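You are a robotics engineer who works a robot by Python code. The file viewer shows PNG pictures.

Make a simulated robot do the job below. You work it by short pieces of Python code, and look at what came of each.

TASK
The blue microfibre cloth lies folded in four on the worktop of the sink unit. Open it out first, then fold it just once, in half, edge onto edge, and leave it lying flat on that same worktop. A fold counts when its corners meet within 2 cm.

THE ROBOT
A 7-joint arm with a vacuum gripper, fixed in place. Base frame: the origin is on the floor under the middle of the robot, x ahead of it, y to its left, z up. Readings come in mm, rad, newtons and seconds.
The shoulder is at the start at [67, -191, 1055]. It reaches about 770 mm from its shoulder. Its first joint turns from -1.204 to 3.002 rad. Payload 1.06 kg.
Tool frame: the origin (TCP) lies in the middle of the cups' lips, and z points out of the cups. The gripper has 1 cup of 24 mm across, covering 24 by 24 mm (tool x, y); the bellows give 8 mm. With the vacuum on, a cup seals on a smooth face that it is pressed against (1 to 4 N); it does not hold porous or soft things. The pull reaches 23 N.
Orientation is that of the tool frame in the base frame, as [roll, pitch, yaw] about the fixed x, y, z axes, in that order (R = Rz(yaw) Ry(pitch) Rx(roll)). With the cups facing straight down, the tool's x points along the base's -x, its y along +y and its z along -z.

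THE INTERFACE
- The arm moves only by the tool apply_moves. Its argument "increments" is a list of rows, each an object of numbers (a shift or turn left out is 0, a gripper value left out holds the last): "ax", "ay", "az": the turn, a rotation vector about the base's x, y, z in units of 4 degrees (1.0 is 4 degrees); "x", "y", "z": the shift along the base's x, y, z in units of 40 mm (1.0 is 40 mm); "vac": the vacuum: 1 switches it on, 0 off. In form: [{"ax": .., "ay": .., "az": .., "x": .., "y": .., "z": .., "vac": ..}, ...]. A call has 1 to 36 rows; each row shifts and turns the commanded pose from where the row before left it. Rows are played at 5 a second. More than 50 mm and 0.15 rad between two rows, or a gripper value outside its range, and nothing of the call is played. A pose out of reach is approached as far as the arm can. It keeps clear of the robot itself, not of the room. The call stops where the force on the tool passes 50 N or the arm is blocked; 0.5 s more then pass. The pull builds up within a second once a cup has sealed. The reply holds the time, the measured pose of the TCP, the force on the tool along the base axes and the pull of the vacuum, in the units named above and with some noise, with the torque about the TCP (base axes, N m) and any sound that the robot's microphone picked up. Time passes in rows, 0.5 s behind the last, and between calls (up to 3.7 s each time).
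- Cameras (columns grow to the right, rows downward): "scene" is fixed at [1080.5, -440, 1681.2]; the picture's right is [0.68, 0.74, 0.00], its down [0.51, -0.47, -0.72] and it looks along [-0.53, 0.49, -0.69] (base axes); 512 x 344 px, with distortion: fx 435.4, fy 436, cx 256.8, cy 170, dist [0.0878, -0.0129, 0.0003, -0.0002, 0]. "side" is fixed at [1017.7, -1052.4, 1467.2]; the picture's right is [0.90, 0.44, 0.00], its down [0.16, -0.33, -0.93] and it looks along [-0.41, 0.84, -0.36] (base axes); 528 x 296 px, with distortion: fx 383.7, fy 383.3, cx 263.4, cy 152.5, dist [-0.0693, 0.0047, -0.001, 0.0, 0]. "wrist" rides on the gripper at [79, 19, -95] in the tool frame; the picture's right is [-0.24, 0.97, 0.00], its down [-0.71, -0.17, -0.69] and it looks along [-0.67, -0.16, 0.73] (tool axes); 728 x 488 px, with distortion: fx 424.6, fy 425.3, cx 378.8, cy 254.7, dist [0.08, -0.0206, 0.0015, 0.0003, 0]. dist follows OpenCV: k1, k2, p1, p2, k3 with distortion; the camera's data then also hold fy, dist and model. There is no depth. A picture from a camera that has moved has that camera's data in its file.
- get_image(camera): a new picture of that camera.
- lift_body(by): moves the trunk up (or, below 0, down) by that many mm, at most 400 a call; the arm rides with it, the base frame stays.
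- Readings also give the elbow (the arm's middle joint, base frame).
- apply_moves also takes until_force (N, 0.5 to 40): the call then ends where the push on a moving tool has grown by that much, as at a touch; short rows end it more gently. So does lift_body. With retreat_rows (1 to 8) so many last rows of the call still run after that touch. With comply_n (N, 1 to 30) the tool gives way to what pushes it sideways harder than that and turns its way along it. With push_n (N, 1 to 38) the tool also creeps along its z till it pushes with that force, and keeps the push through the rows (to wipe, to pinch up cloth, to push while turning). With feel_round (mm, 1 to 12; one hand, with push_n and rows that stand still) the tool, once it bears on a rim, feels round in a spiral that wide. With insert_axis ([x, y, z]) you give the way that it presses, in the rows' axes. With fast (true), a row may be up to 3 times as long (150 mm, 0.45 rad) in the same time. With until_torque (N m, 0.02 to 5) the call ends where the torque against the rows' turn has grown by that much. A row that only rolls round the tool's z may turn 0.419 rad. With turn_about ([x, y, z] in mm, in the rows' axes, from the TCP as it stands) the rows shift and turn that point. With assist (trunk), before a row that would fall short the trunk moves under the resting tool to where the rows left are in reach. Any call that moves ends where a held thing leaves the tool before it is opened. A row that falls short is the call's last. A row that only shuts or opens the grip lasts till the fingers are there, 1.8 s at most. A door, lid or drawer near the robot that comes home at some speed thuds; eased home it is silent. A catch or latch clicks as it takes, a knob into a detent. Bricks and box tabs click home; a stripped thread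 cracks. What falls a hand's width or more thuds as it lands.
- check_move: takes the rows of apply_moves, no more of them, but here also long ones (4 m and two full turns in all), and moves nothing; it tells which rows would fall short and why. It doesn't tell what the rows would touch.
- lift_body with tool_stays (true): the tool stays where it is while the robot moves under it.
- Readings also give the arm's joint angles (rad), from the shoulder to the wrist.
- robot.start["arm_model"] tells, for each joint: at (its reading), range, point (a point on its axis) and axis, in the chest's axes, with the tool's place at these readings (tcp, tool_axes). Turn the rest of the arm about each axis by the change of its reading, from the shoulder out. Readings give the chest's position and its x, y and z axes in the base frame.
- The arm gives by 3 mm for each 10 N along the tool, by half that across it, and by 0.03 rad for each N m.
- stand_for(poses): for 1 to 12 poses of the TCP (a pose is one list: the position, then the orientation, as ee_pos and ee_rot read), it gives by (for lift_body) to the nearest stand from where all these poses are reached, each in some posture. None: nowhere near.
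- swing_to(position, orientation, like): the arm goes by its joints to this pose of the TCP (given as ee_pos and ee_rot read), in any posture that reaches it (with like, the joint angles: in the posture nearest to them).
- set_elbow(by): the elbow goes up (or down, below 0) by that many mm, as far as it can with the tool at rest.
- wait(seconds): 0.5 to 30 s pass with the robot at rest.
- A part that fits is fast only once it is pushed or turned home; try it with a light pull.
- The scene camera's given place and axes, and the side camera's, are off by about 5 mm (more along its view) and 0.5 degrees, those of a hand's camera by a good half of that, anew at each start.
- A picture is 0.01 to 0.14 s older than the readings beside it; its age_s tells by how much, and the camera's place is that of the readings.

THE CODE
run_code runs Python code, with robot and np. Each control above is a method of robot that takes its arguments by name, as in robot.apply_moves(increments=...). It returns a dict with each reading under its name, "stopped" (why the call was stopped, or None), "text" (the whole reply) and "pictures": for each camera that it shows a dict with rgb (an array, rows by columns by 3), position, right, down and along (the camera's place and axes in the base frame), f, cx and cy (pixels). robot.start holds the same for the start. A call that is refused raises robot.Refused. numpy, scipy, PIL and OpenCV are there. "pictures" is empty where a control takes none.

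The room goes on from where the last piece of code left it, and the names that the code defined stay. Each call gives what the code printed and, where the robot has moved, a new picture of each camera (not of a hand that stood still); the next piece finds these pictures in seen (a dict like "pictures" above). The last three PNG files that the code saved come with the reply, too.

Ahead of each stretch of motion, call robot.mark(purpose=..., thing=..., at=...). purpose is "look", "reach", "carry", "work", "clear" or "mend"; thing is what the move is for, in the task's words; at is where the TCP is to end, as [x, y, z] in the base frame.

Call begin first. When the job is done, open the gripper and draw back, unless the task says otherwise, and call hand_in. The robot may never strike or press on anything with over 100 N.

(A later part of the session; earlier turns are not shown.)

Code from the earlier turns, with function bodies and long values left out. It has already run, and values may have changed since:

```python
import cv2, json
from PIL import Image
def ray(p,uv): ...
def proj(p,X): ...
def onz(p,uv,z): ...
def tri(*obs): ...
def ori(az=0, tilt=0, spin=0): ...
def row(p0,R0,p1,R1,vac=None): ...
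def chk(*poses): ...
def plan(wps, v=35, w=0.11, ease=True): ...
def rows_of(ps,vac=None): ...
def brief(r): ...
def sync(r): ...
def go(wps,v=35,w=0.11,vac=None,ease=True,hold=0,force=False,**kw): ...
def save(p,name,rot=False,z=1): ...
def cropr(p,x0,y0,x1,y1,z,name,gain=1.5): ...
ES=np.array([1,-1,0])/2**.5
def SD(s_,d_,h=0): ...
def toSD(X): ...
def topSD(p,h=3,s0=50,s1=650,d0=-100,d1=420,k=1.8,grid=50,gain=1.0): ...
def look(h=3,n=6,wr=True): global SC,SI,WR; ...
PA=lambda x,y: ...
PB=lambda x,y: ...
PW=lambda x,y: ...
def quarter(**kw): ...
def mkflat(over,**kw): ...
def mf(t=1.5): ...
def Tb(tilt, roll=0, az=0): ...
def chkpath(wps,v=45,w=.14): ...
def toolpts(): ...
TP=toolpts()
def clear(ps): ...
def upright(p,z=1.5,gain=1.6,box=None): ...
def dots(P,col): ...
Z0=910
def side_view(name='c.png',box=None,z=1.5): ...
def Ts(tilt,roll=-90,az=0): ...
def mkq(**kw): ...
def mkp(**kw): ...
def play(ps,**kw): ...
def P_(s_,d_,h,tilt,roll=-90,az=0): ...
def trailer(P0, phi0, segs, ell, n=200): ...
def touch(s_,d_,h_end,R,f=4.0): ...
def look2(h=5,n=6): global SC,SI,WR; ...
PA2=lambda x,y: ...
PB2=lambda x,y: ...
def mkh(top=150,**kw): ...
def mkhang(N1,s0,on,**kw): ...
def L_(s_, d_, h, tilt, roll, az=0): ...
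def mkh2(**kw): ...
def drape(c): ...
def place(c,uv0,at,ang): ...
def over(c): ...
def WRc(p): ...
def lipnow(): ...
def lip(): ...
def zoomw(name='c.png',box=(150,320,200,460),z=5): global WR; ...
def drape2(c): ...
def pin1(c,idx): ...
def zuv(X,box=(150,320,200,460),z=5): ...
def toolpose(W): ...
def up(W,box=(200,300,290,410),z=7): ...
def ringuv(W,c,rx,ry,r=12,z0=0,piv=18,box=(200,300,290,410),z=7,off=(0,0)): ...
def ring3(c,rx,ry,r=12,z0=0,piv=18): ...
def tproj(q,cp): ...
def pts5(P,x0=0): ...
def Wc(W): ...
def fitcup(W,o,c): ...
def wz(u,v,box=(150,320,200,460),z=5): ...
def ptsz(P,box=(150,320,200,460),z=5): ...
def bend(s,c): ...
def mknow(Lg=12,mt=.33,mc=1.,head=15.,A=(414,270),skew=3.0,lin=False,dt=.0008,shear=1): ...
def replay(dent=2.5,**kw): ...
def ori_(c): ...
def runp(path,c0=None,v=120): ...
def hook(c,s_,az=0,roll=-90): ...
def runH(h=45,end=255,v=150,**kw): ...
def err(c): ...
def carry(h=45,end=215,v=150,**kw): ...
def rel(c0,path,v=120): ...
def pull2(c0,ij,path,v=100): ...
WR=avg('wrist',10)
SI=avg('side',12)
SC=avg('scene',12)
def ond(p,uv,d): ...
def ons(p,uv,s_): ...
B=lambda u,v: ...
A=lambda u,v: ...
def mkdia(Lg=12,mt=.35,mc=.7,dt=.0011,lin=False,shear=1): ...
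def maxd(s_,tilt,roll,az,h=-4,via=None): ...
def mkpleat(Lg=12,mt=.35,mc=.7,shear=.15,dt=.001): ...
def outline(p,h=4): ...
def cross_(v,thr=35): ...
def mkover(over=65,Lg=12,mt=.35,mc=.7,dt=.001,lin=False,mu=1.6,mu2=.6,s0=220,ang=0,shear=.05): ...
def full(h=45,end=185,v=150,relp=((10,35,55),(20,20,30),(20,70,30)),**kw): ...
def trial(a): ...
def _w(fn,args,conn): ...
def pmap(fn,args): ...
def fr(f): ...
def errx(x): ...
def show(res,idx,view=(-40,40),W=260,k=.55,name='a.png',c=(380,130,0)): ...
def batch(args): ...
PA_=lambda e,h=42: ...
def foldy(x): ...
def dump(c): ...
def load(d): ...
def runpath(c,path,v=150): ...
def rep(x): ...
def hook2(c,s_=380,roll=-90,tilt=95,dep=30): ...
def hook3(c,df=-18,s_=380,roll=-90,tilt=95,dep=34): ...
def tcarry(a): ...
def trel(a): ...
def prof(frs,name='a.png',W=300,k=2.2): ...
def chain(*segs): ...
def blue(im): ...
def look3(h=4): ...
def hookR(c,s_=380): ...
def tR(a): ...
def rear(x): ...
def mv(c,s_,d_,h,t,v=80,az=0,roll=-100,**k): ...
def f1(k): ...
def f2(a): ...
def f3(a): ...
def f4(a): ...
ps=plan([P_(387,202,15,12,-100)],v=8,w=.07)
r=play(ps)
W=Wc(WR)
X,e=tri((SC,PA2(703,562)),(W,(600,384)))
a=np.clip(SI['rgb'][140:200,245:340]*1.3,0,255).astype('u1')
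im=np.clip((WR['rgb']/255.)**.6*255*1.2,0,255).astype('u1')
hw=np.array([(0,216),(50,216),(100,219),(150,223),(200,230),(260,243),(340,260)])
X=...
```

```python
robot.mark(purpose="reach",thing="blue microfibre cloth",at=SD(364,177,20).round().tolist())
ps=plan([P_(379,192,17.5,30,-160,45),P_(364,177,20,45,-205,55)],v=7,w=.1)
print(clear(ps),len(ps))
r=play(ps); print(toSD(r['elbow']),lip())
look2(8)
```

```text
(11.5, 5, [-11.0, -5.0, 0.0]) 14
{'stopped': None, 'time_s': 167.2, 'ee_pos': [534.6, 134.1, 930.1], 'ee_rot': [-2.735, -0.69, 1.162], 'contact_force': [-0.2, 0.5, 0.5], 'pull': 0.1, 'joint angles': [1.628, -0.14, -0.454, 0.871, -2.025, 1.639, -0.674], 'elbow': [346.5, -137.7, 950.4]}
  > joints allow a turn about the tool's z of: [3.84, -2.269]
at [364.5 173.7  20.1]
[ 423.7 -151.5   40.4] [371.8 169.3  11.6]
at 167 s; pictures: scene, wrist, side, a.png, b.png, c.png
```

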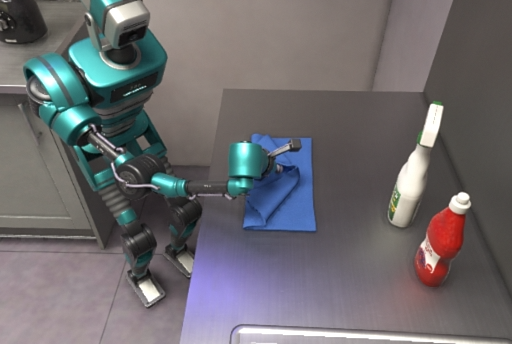

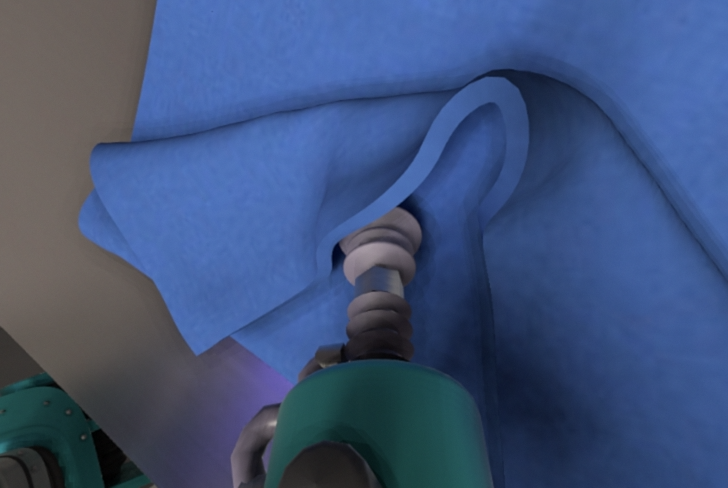

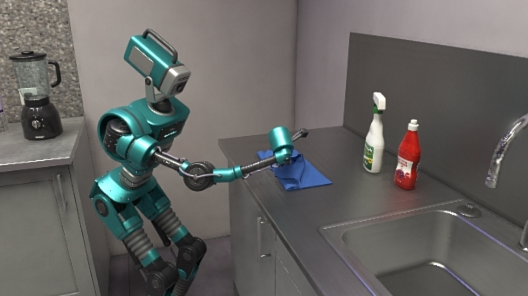

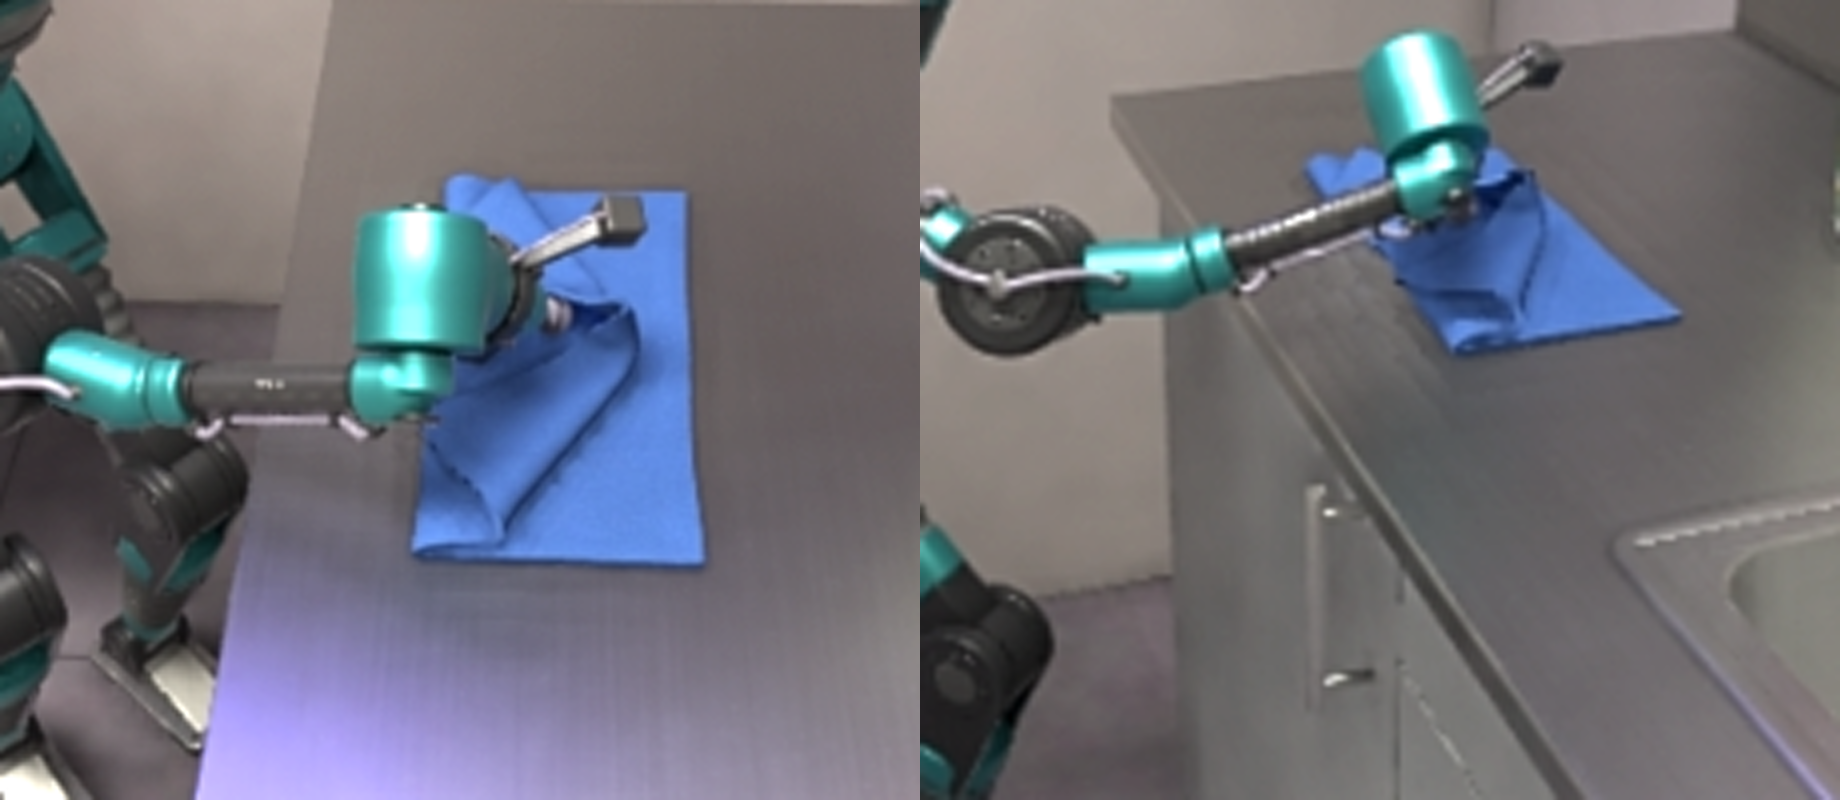

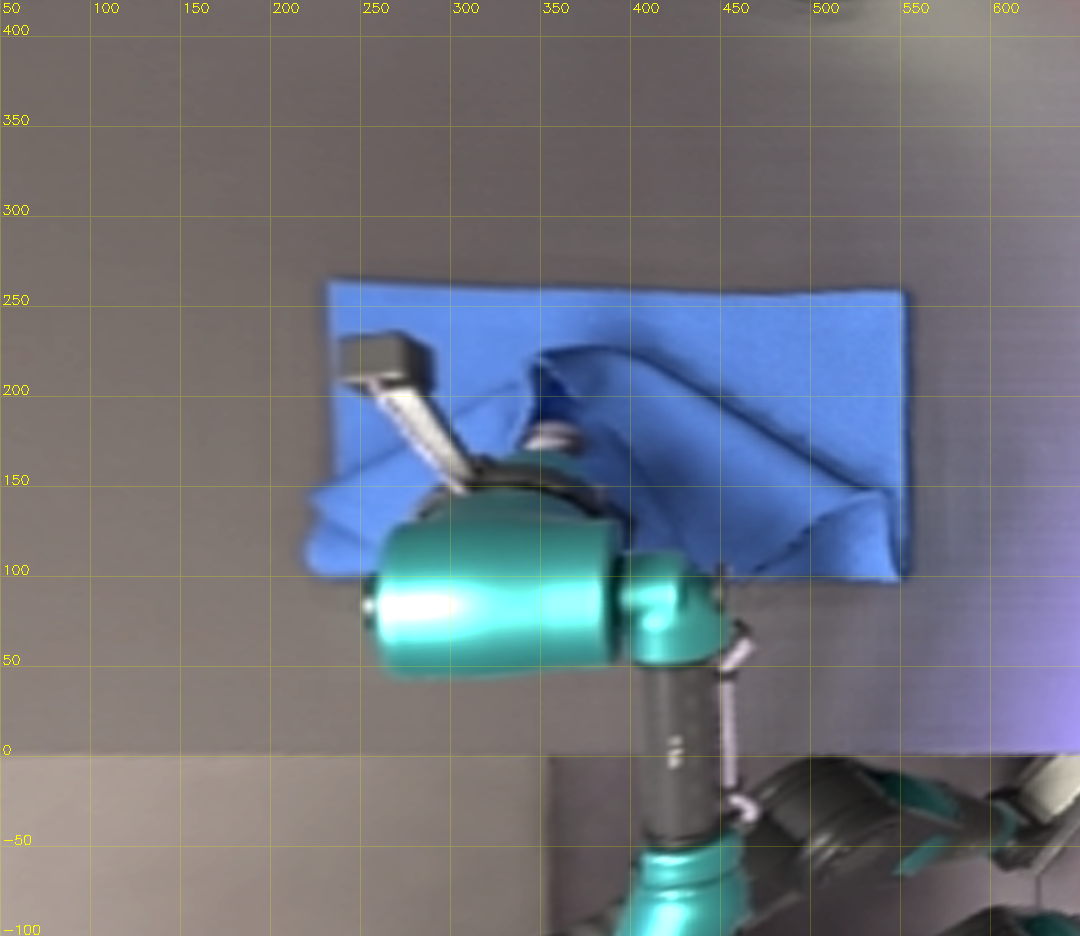

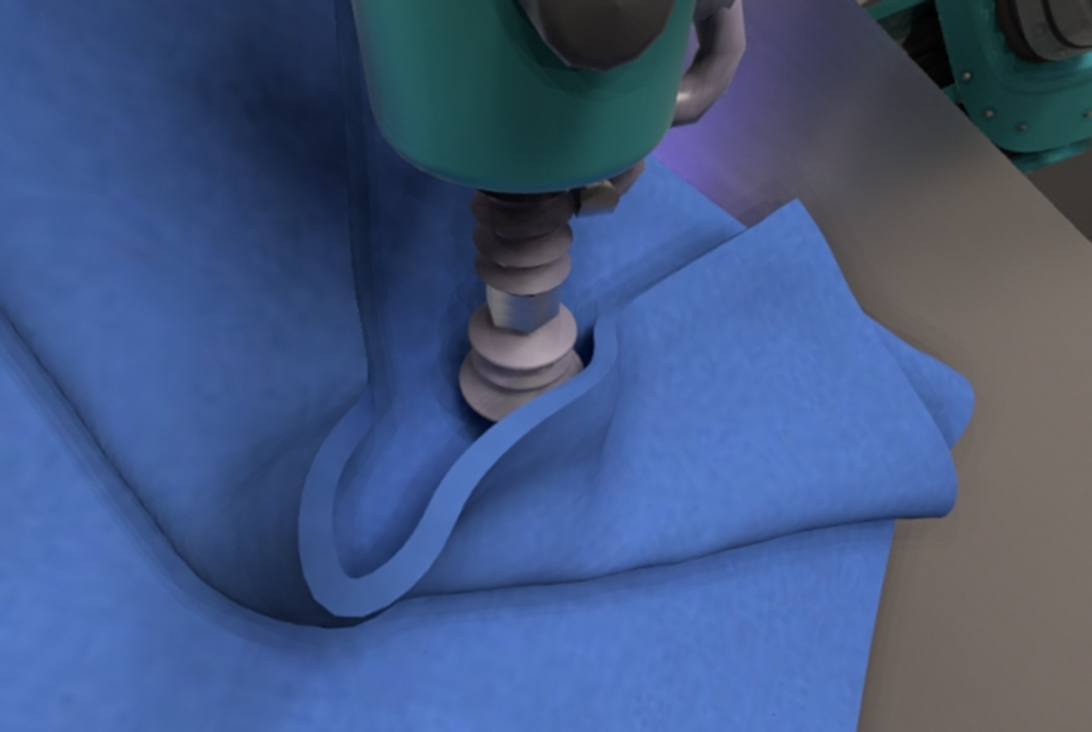

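```python
robot.mark(purpose="reach",thing="blue microfibre cloth",at=SD(351,160,19).round().tolist())
ps=plan([P_(351,160,19,40,-305,55)],v=7,w=.16)
print(clear(ps),len(ps))
r=play(ps); print(toSD(r['elbow']),lip())
look2(8)
```

```text
(11.3, 9, [5.0, 11.0, 0.0]) 12
{'stopped': None, 'time_s': 170.0, 'ee_pos': [512.6, 131.7, 930.3], 'ee_rot': [-2.535, 0.377, -0.315], 'contact_force': [0.4, -0.3, -0.5], 'pull': 0.1, 'joint angles': [1.58, -0.131, -0.468, 1.028, -2.096, 1.71, 1.168], 'elbow': [338.6, -137.8, 936.9]}
  > joints allow a turn about the tool's z of: [1.92, -4.189]
at [350.7 156.5  20.3]
[ 418.2 -157.1   26.9] [358.1 151.1  12.6]
at 170 s; pictures: scene, wrist, side, a.png, b.png, c.png
```

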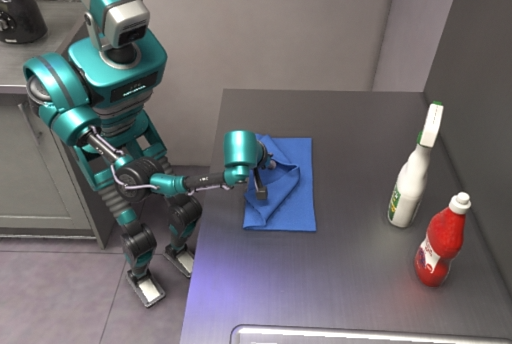

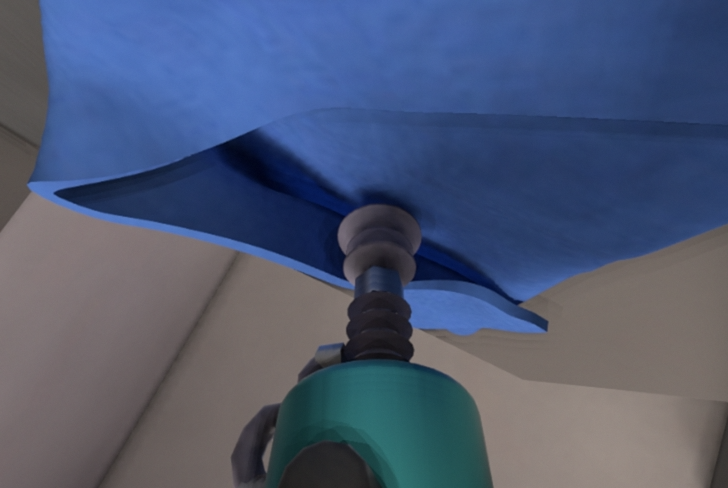

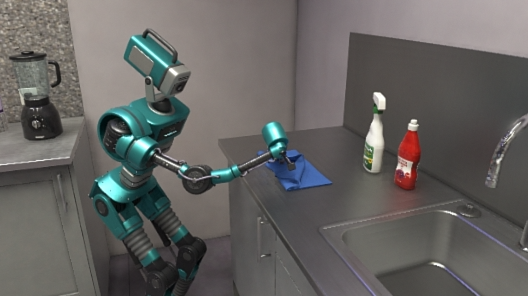

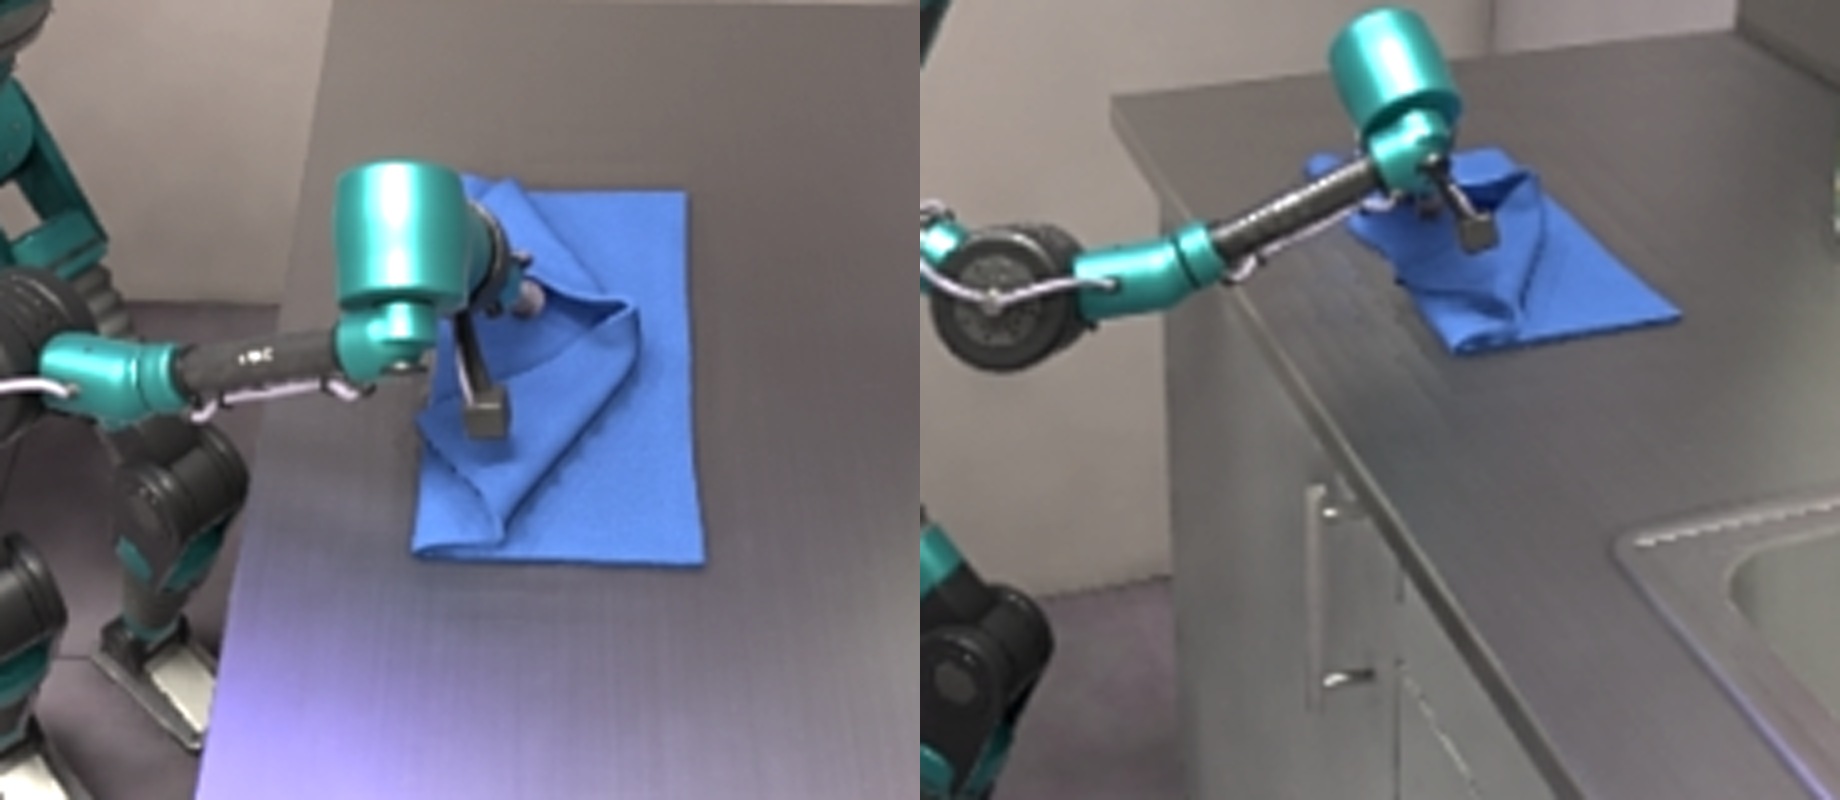

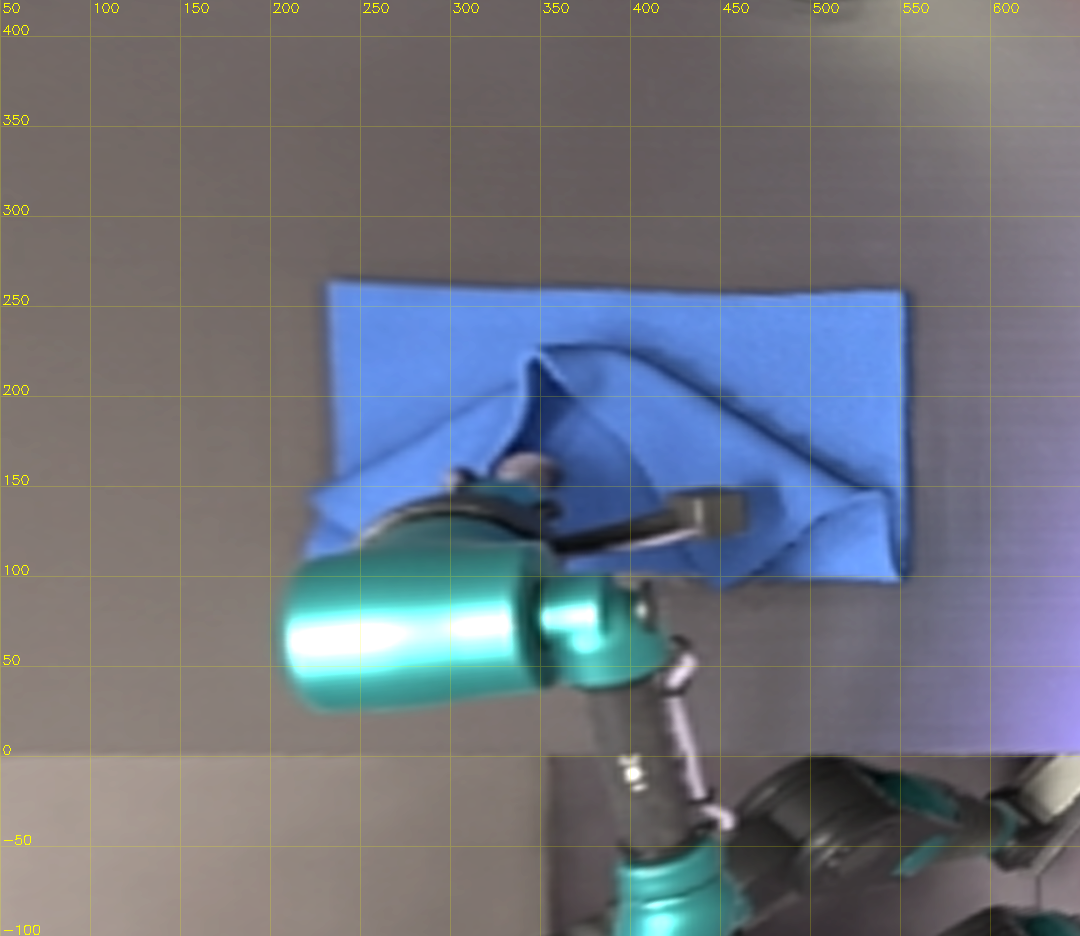

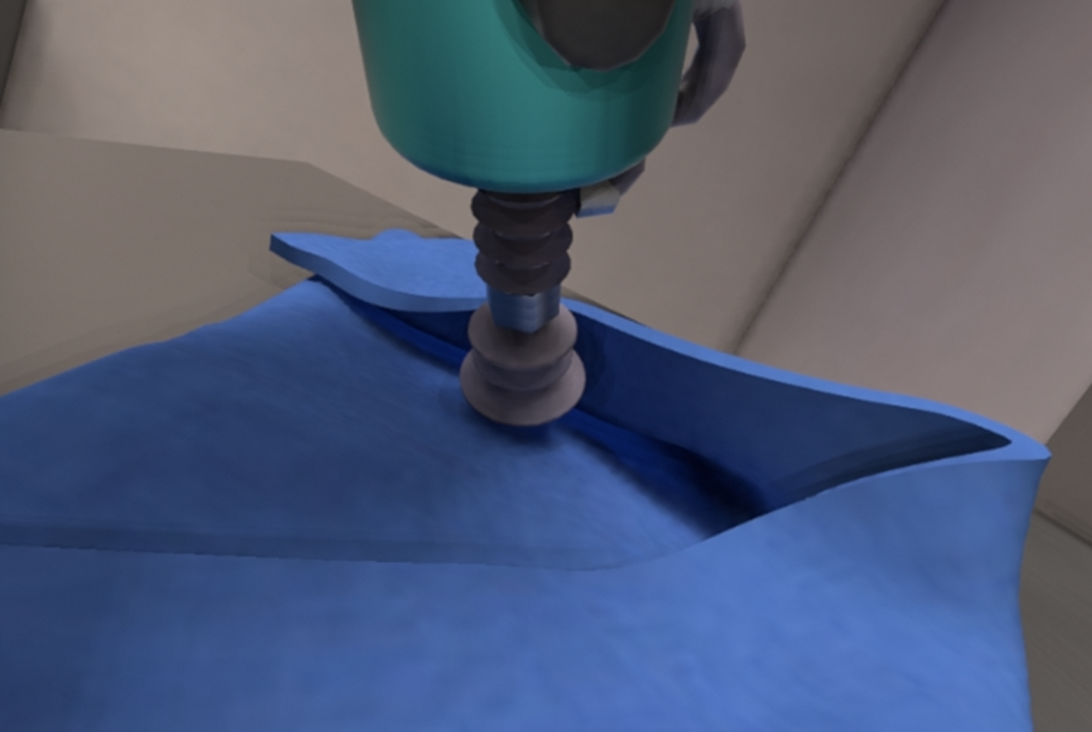

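```python
robot.mark(purpose="reach",thing="blue microfibre cloth",at=SD(333,136,18).round().tolist())
ps=plan([P_(333,136,18,36,-398,52)],v=7,w=.16)
print(clear(ps),len(ps))
r=play(ps); print(toSD(r['elbow']),lip())
look2(8)
```

```text
(11.0, 11, [8.0, -8.0, 0.0]) 12
Traceback (most recent call last):
  File "code135", line 4, in <module>
    r=play(ps); print(toSD(r['elbow']),lip())
  File "code30", line 6, in play
    r=robot.apply_moves(increments=rows,**kw);brief(r);print('at',toSD(r['ee_pos']))
Refused: row 2 steps farther than a row can; nothing moved
at 170 s; pictures: scene, wrist, side
```

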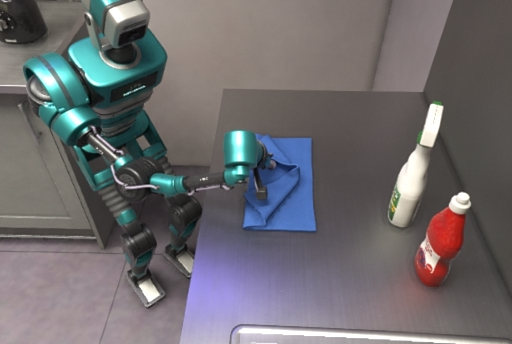

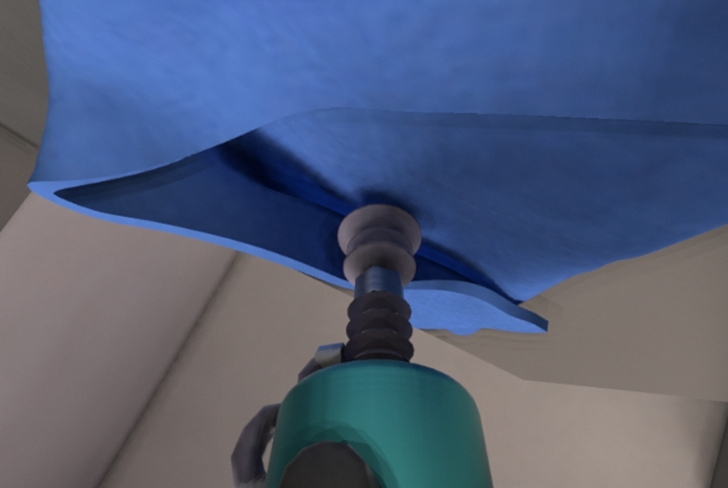

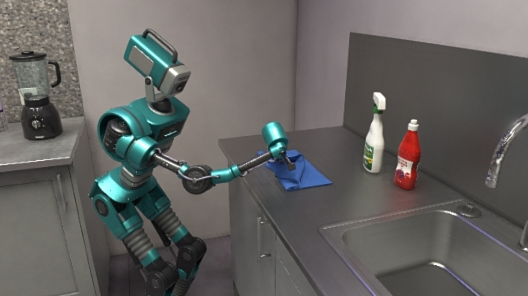

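```python
ps=plan([P_(333,136,18,36,-398,52)],v=7,w=.14)
print(clear(ps),len(ps))
r=play(ps); print(toSD(r['elbow']),lip())
look2(8)
```

```text
(11.0, 12, [8.0, -8.0, 0.0]) 13
{'stopped': None, 'time_s': 173.0, 'ee_pos': [483.3, 128.2, 927.2], 'ee_rot': [2.722, 0.479, -2.225], 'contact_force': [0.3, -0.9, 0.4], 'pull': 0.1, 'joint angles': [1.504, -0.127, -0.471, 1.244, -2.185, 1.801, 2.953], 'elbow': [331.0, -138.7, 917.3]}
  > joints allow a turn about the tool's z of: [0.175, -5.934]
at [332.4 133.3  17.2]
[ 413.4 -163.1    7.3] [340.3 127.7  10.2]
at 173 s; pictures: scene, wrist, side, a.png, b.png, c.png
```

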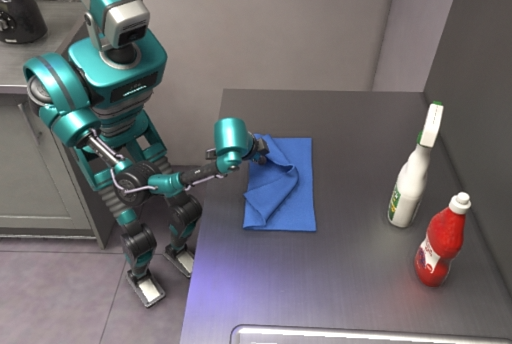

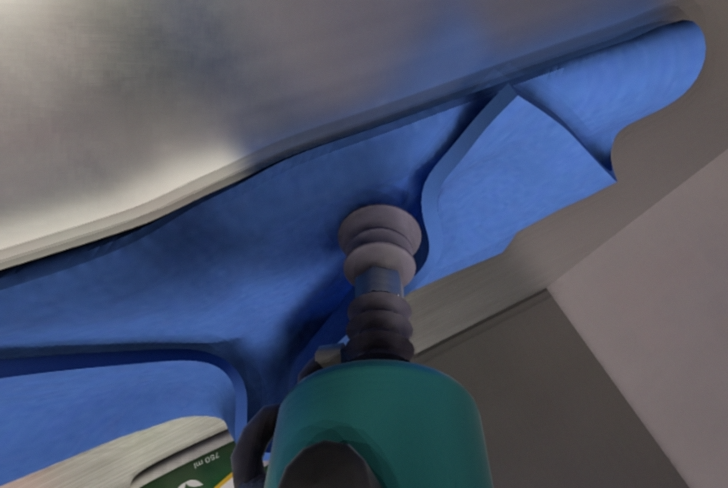

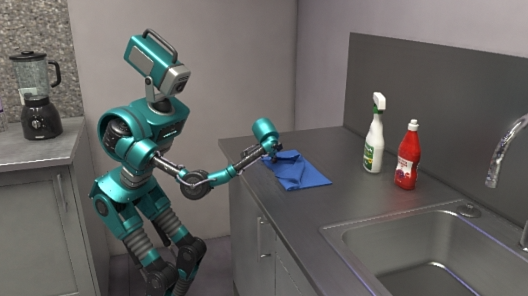

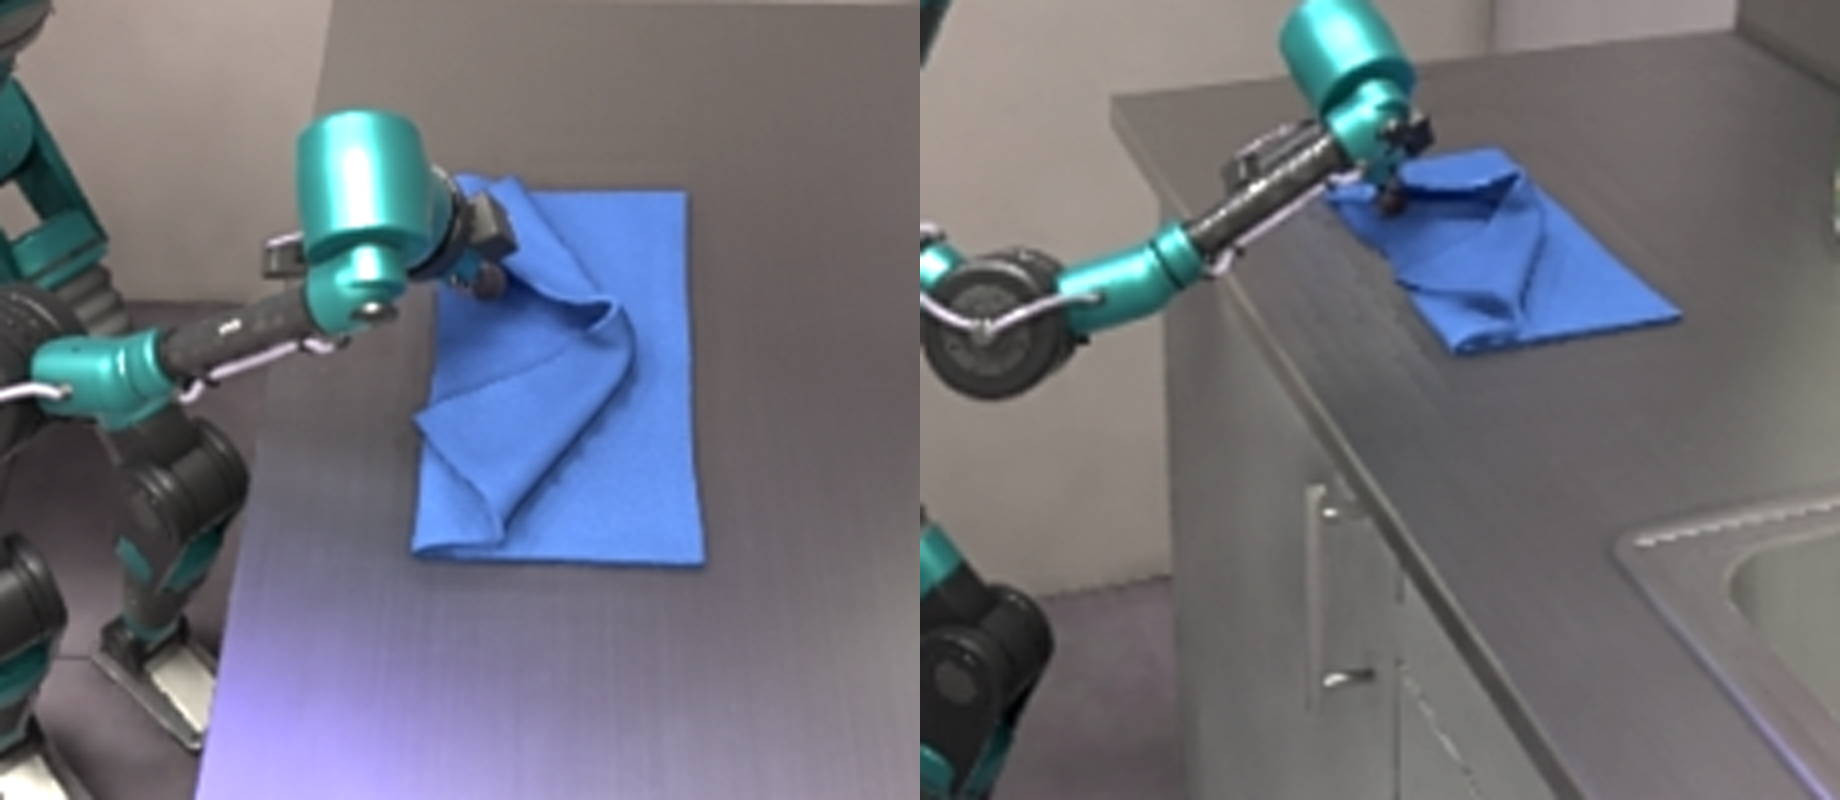

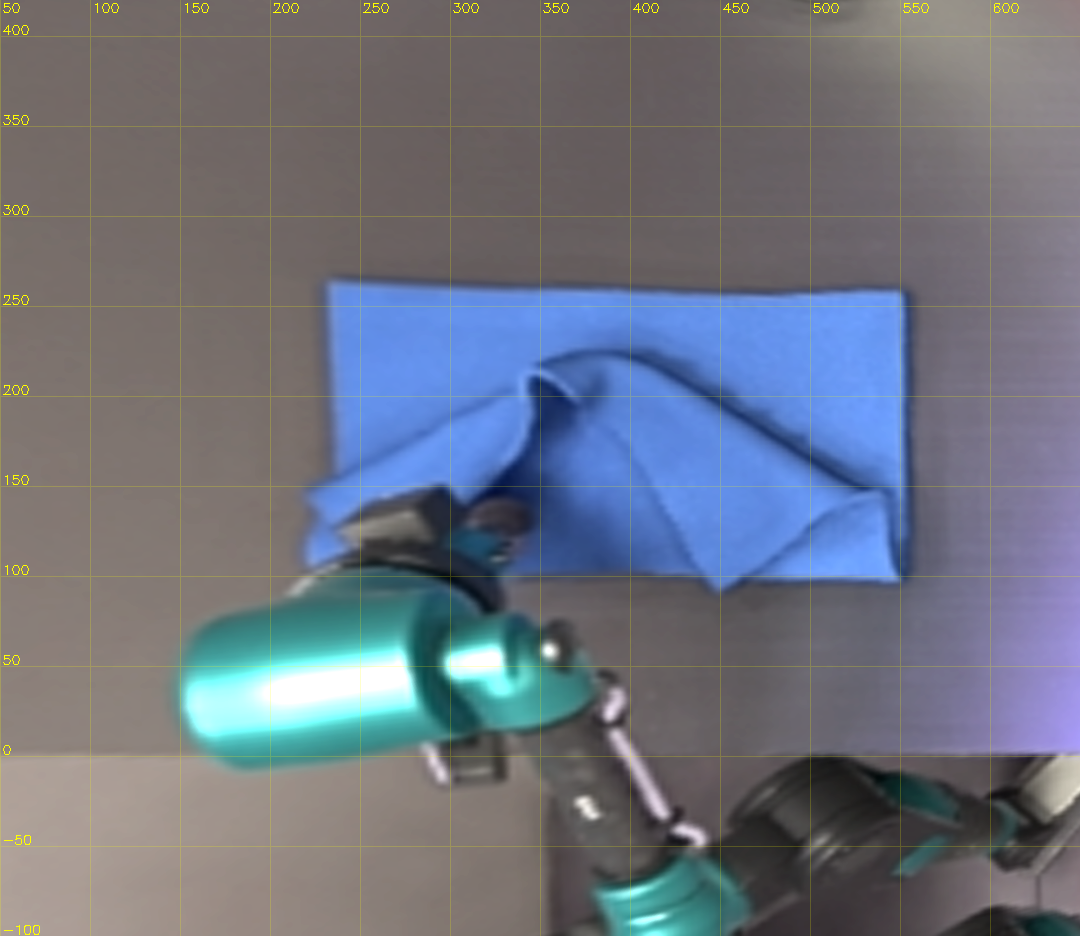

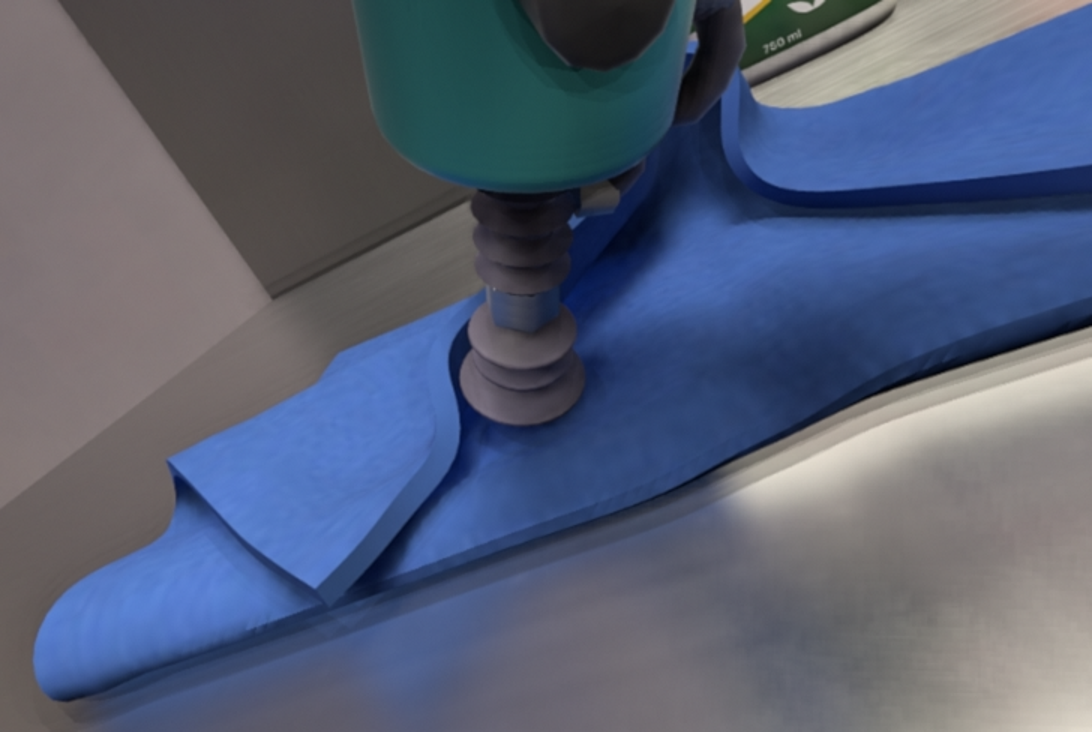

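```python
def lowparts(ps):
    m=TP[:,2]<-40;best=(1e9,)
    for i,(q,Q) in enumerate(ps):
        X=Q.apply(TP[m])+q;j=X[:,2].argmin()
        if X[j,2]-Z0<best[0]:best=(round(X[j,2]-Z0,1),i,TP[m][j].round().tolist(),toSD(X[j]).round().tolist())
    return best
print(TP.min(0),TP.max(0))
robot.mark(purpose="work",thing="blue microfibre cloth",at=SD(316,166,27).round().tolist())
ps=plan([P_(325,148,21,40,-392,48),P_(316,166,27,44,-384,42)],v=8,w=.1)
print(clear(ps),lowparts(ps),len(ps))
if lowparts(ps)[0]>24:
    r=play(ps); print(toSD(r['elbow']),lip())
    look2(8)
```

```text
[ -58.  -58. -225.] [110.  58.   0.]
(11.6, 0, [8.0, -8.0, 0.0]) (np.float64(21.1), 5, [110.0, 2.0, -88.0], [370.0, 36.0, 21.0]) 6
at 173 s; pictures: none, as the robot has not moved
```

```python
ps=plan([P_(325,148,21,37,-392,48),P_(315,168,28,39,-383,41)],v=8,w=.1)
print(clear(ps),lowparts(ps),len(ps))
if lowparts(ps)[0]>24:
    r=play(ps); print(toSD(r['elbow']),lip())
    look2(8)
```

```text
(11.8, 0, [8.0, -8.0, 0.0]) (np.float64(33.2), 5, [110.0, 2.0, -88.0], [369.0, 38.0, 33.0]) 6
{'stopped': None, 'time_s': 174.7, 'ee_pos': [492.4, 160.8, 937.4], 'ee_rot': [2.838, 0.621, -2.142], 'contact_force': [-1.0, 0.2, 0.7], 'pull': 0.0, 'joint angles': [1.518, -0.169, -0.506, 1.241, -2.244, 1.662, 2.883], 'elbow': [328.2, -126.6, 922.0]}
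  > joints allow a turn about the tool's z of: [0.349, -5.934]
at [315.8 162.8  27.4]
[ 402.9 -156.6   12. ] [321.5 155.4  19.8]
at 175 s; pictures: scene, wrist, side, a.png, b.png, c.png
```

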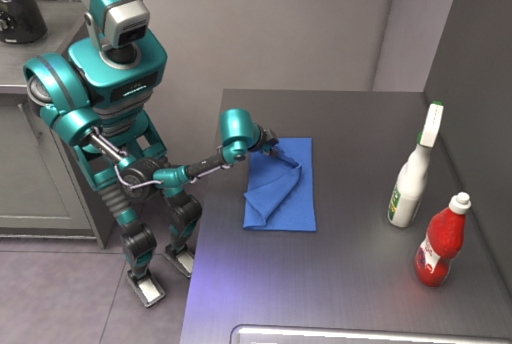

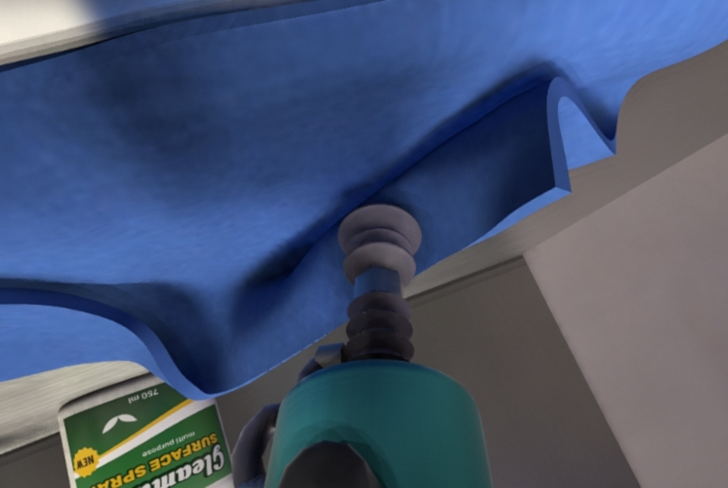

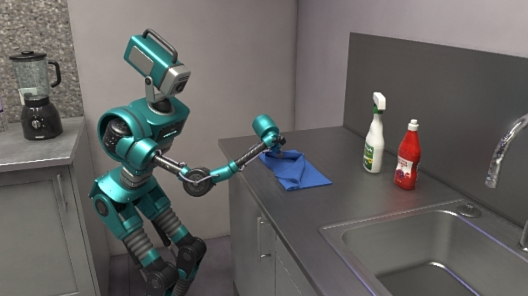

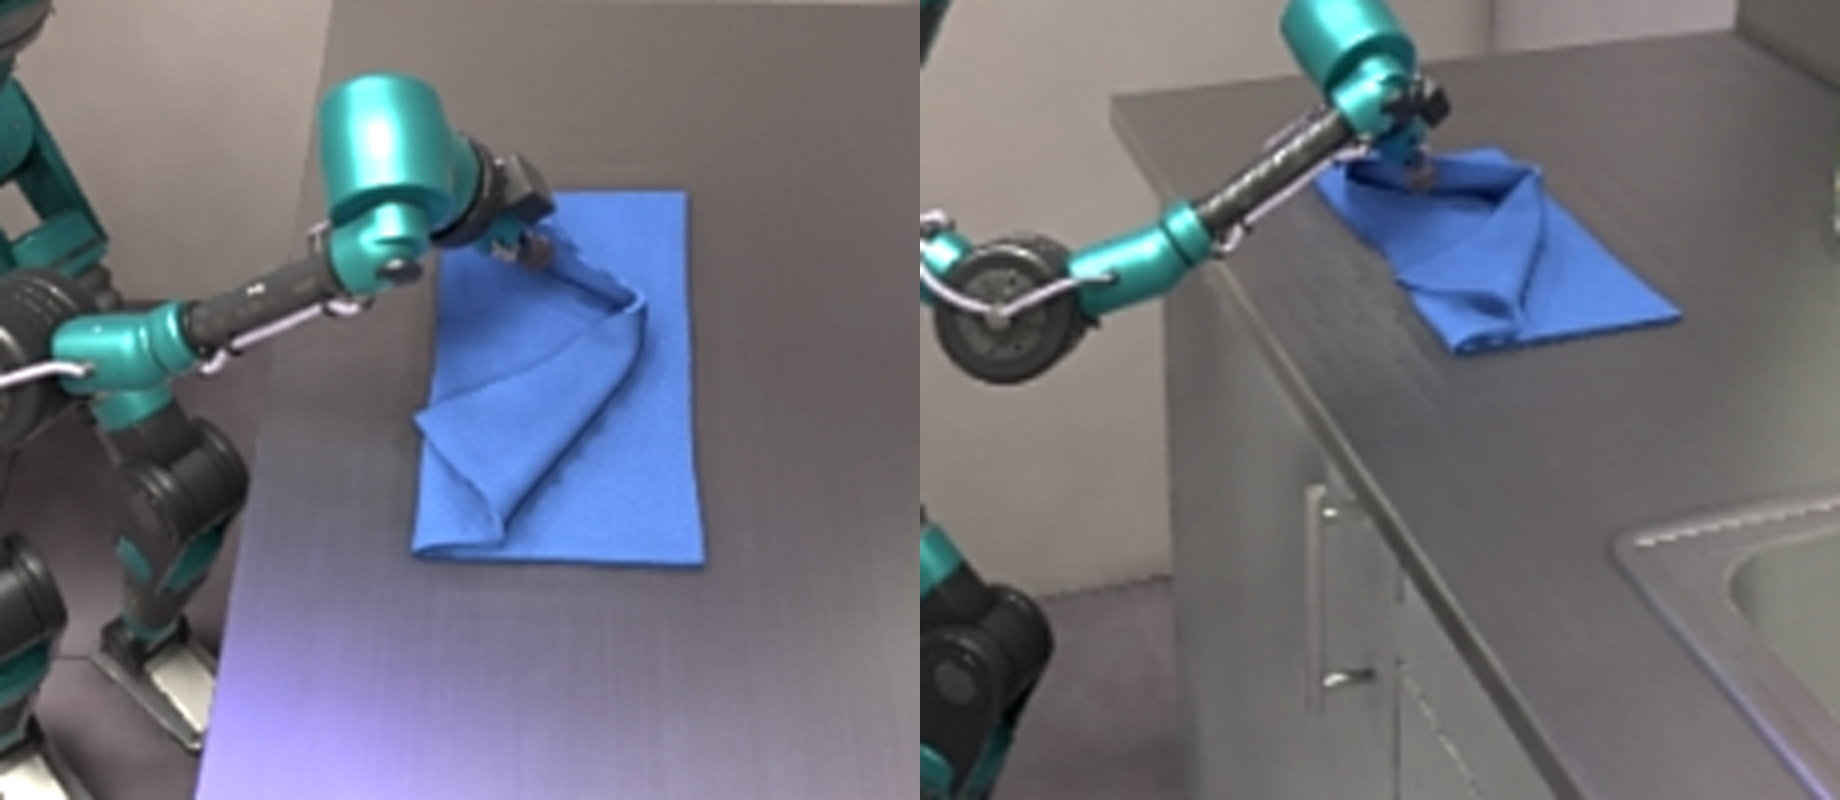

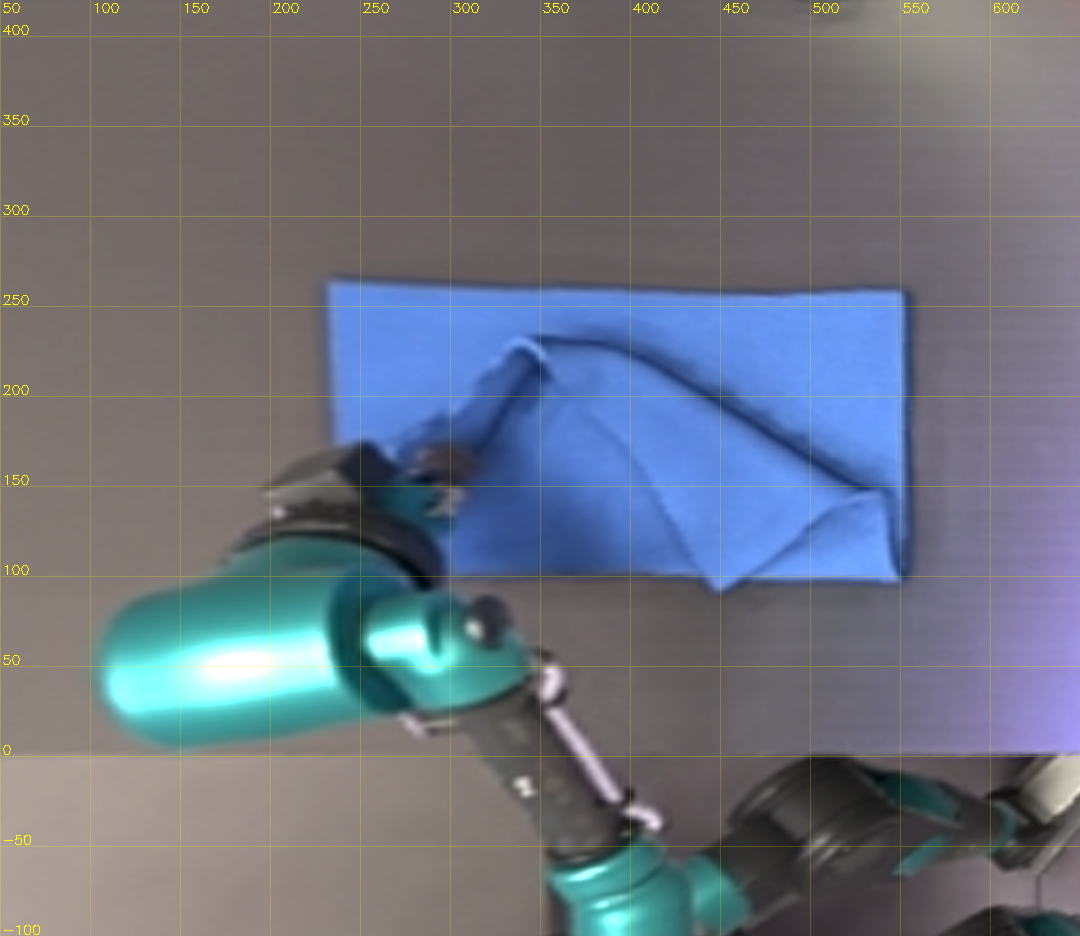

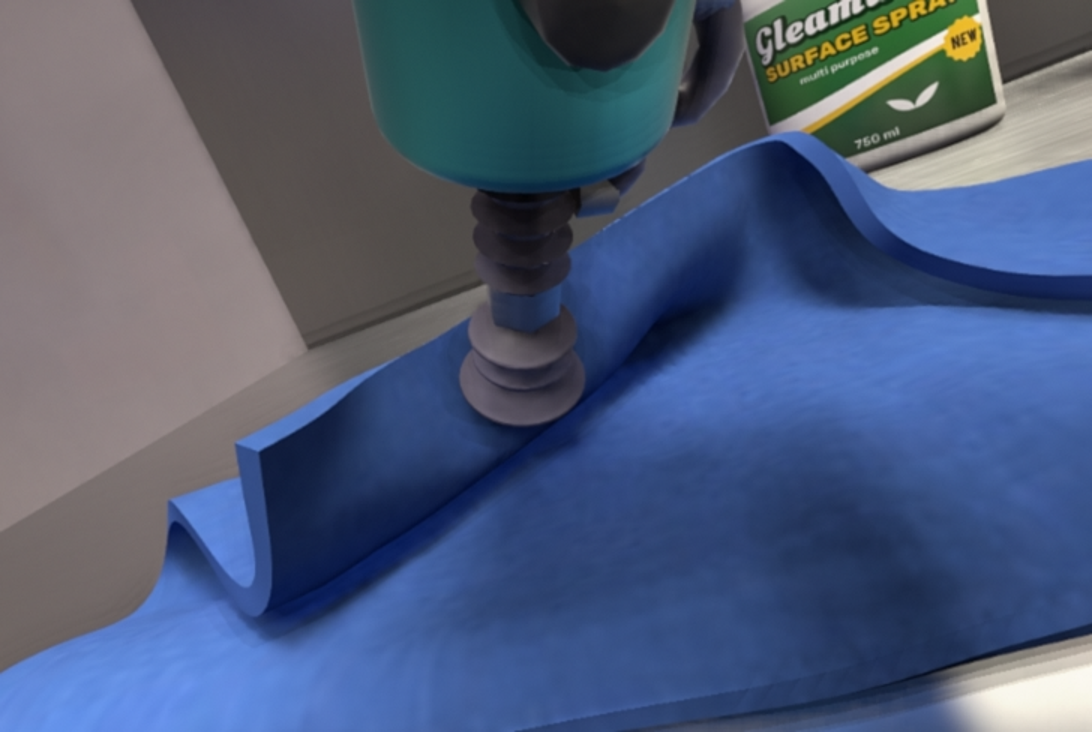

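```python
robot.mark(purpose="work",thing="blue microfibre cloth",at=SD(314,170,44).round().tolist())
ps=plan([P_(314,170,44,42,-383,41)],v=6,w=.1)
print(clear(ps),lowparts(ps),len(ps))
r=play(ps); print(toSD(r['elbow']),lip())
look2(8)
```

```text
(23.0, 0, [11.0, -5.0, 0.0]) (np.float64(34.7), 0, [110.0, 2.0, -88.0], [369.0, 38.0, 35.0]) 4
{'stopped': None, 'time_s': 175.9, 'ee_pos': [493.5, 163.9, 953.4], 'ee_rot': [2.808, 0.662, -2.16], 'contact_force': [0.4, -0.3, 0.7], 'pull': 0.1, 'joint angles': [1.532, -0.178, -0.482, 1.243, -2.224, 1.653, 2.889], 'elbow': [328.9, -124.4, 924.0]}
  > joints allow a turn about the tool's z of: [0.175, -5.934]
at [314.4 165.7  43.4]
[ 401.8 -154.5   14. ] [319.8 158.6  35.4]
at 176 s; pictures: scene, wrist, side, a.png, b.png, c.png
```

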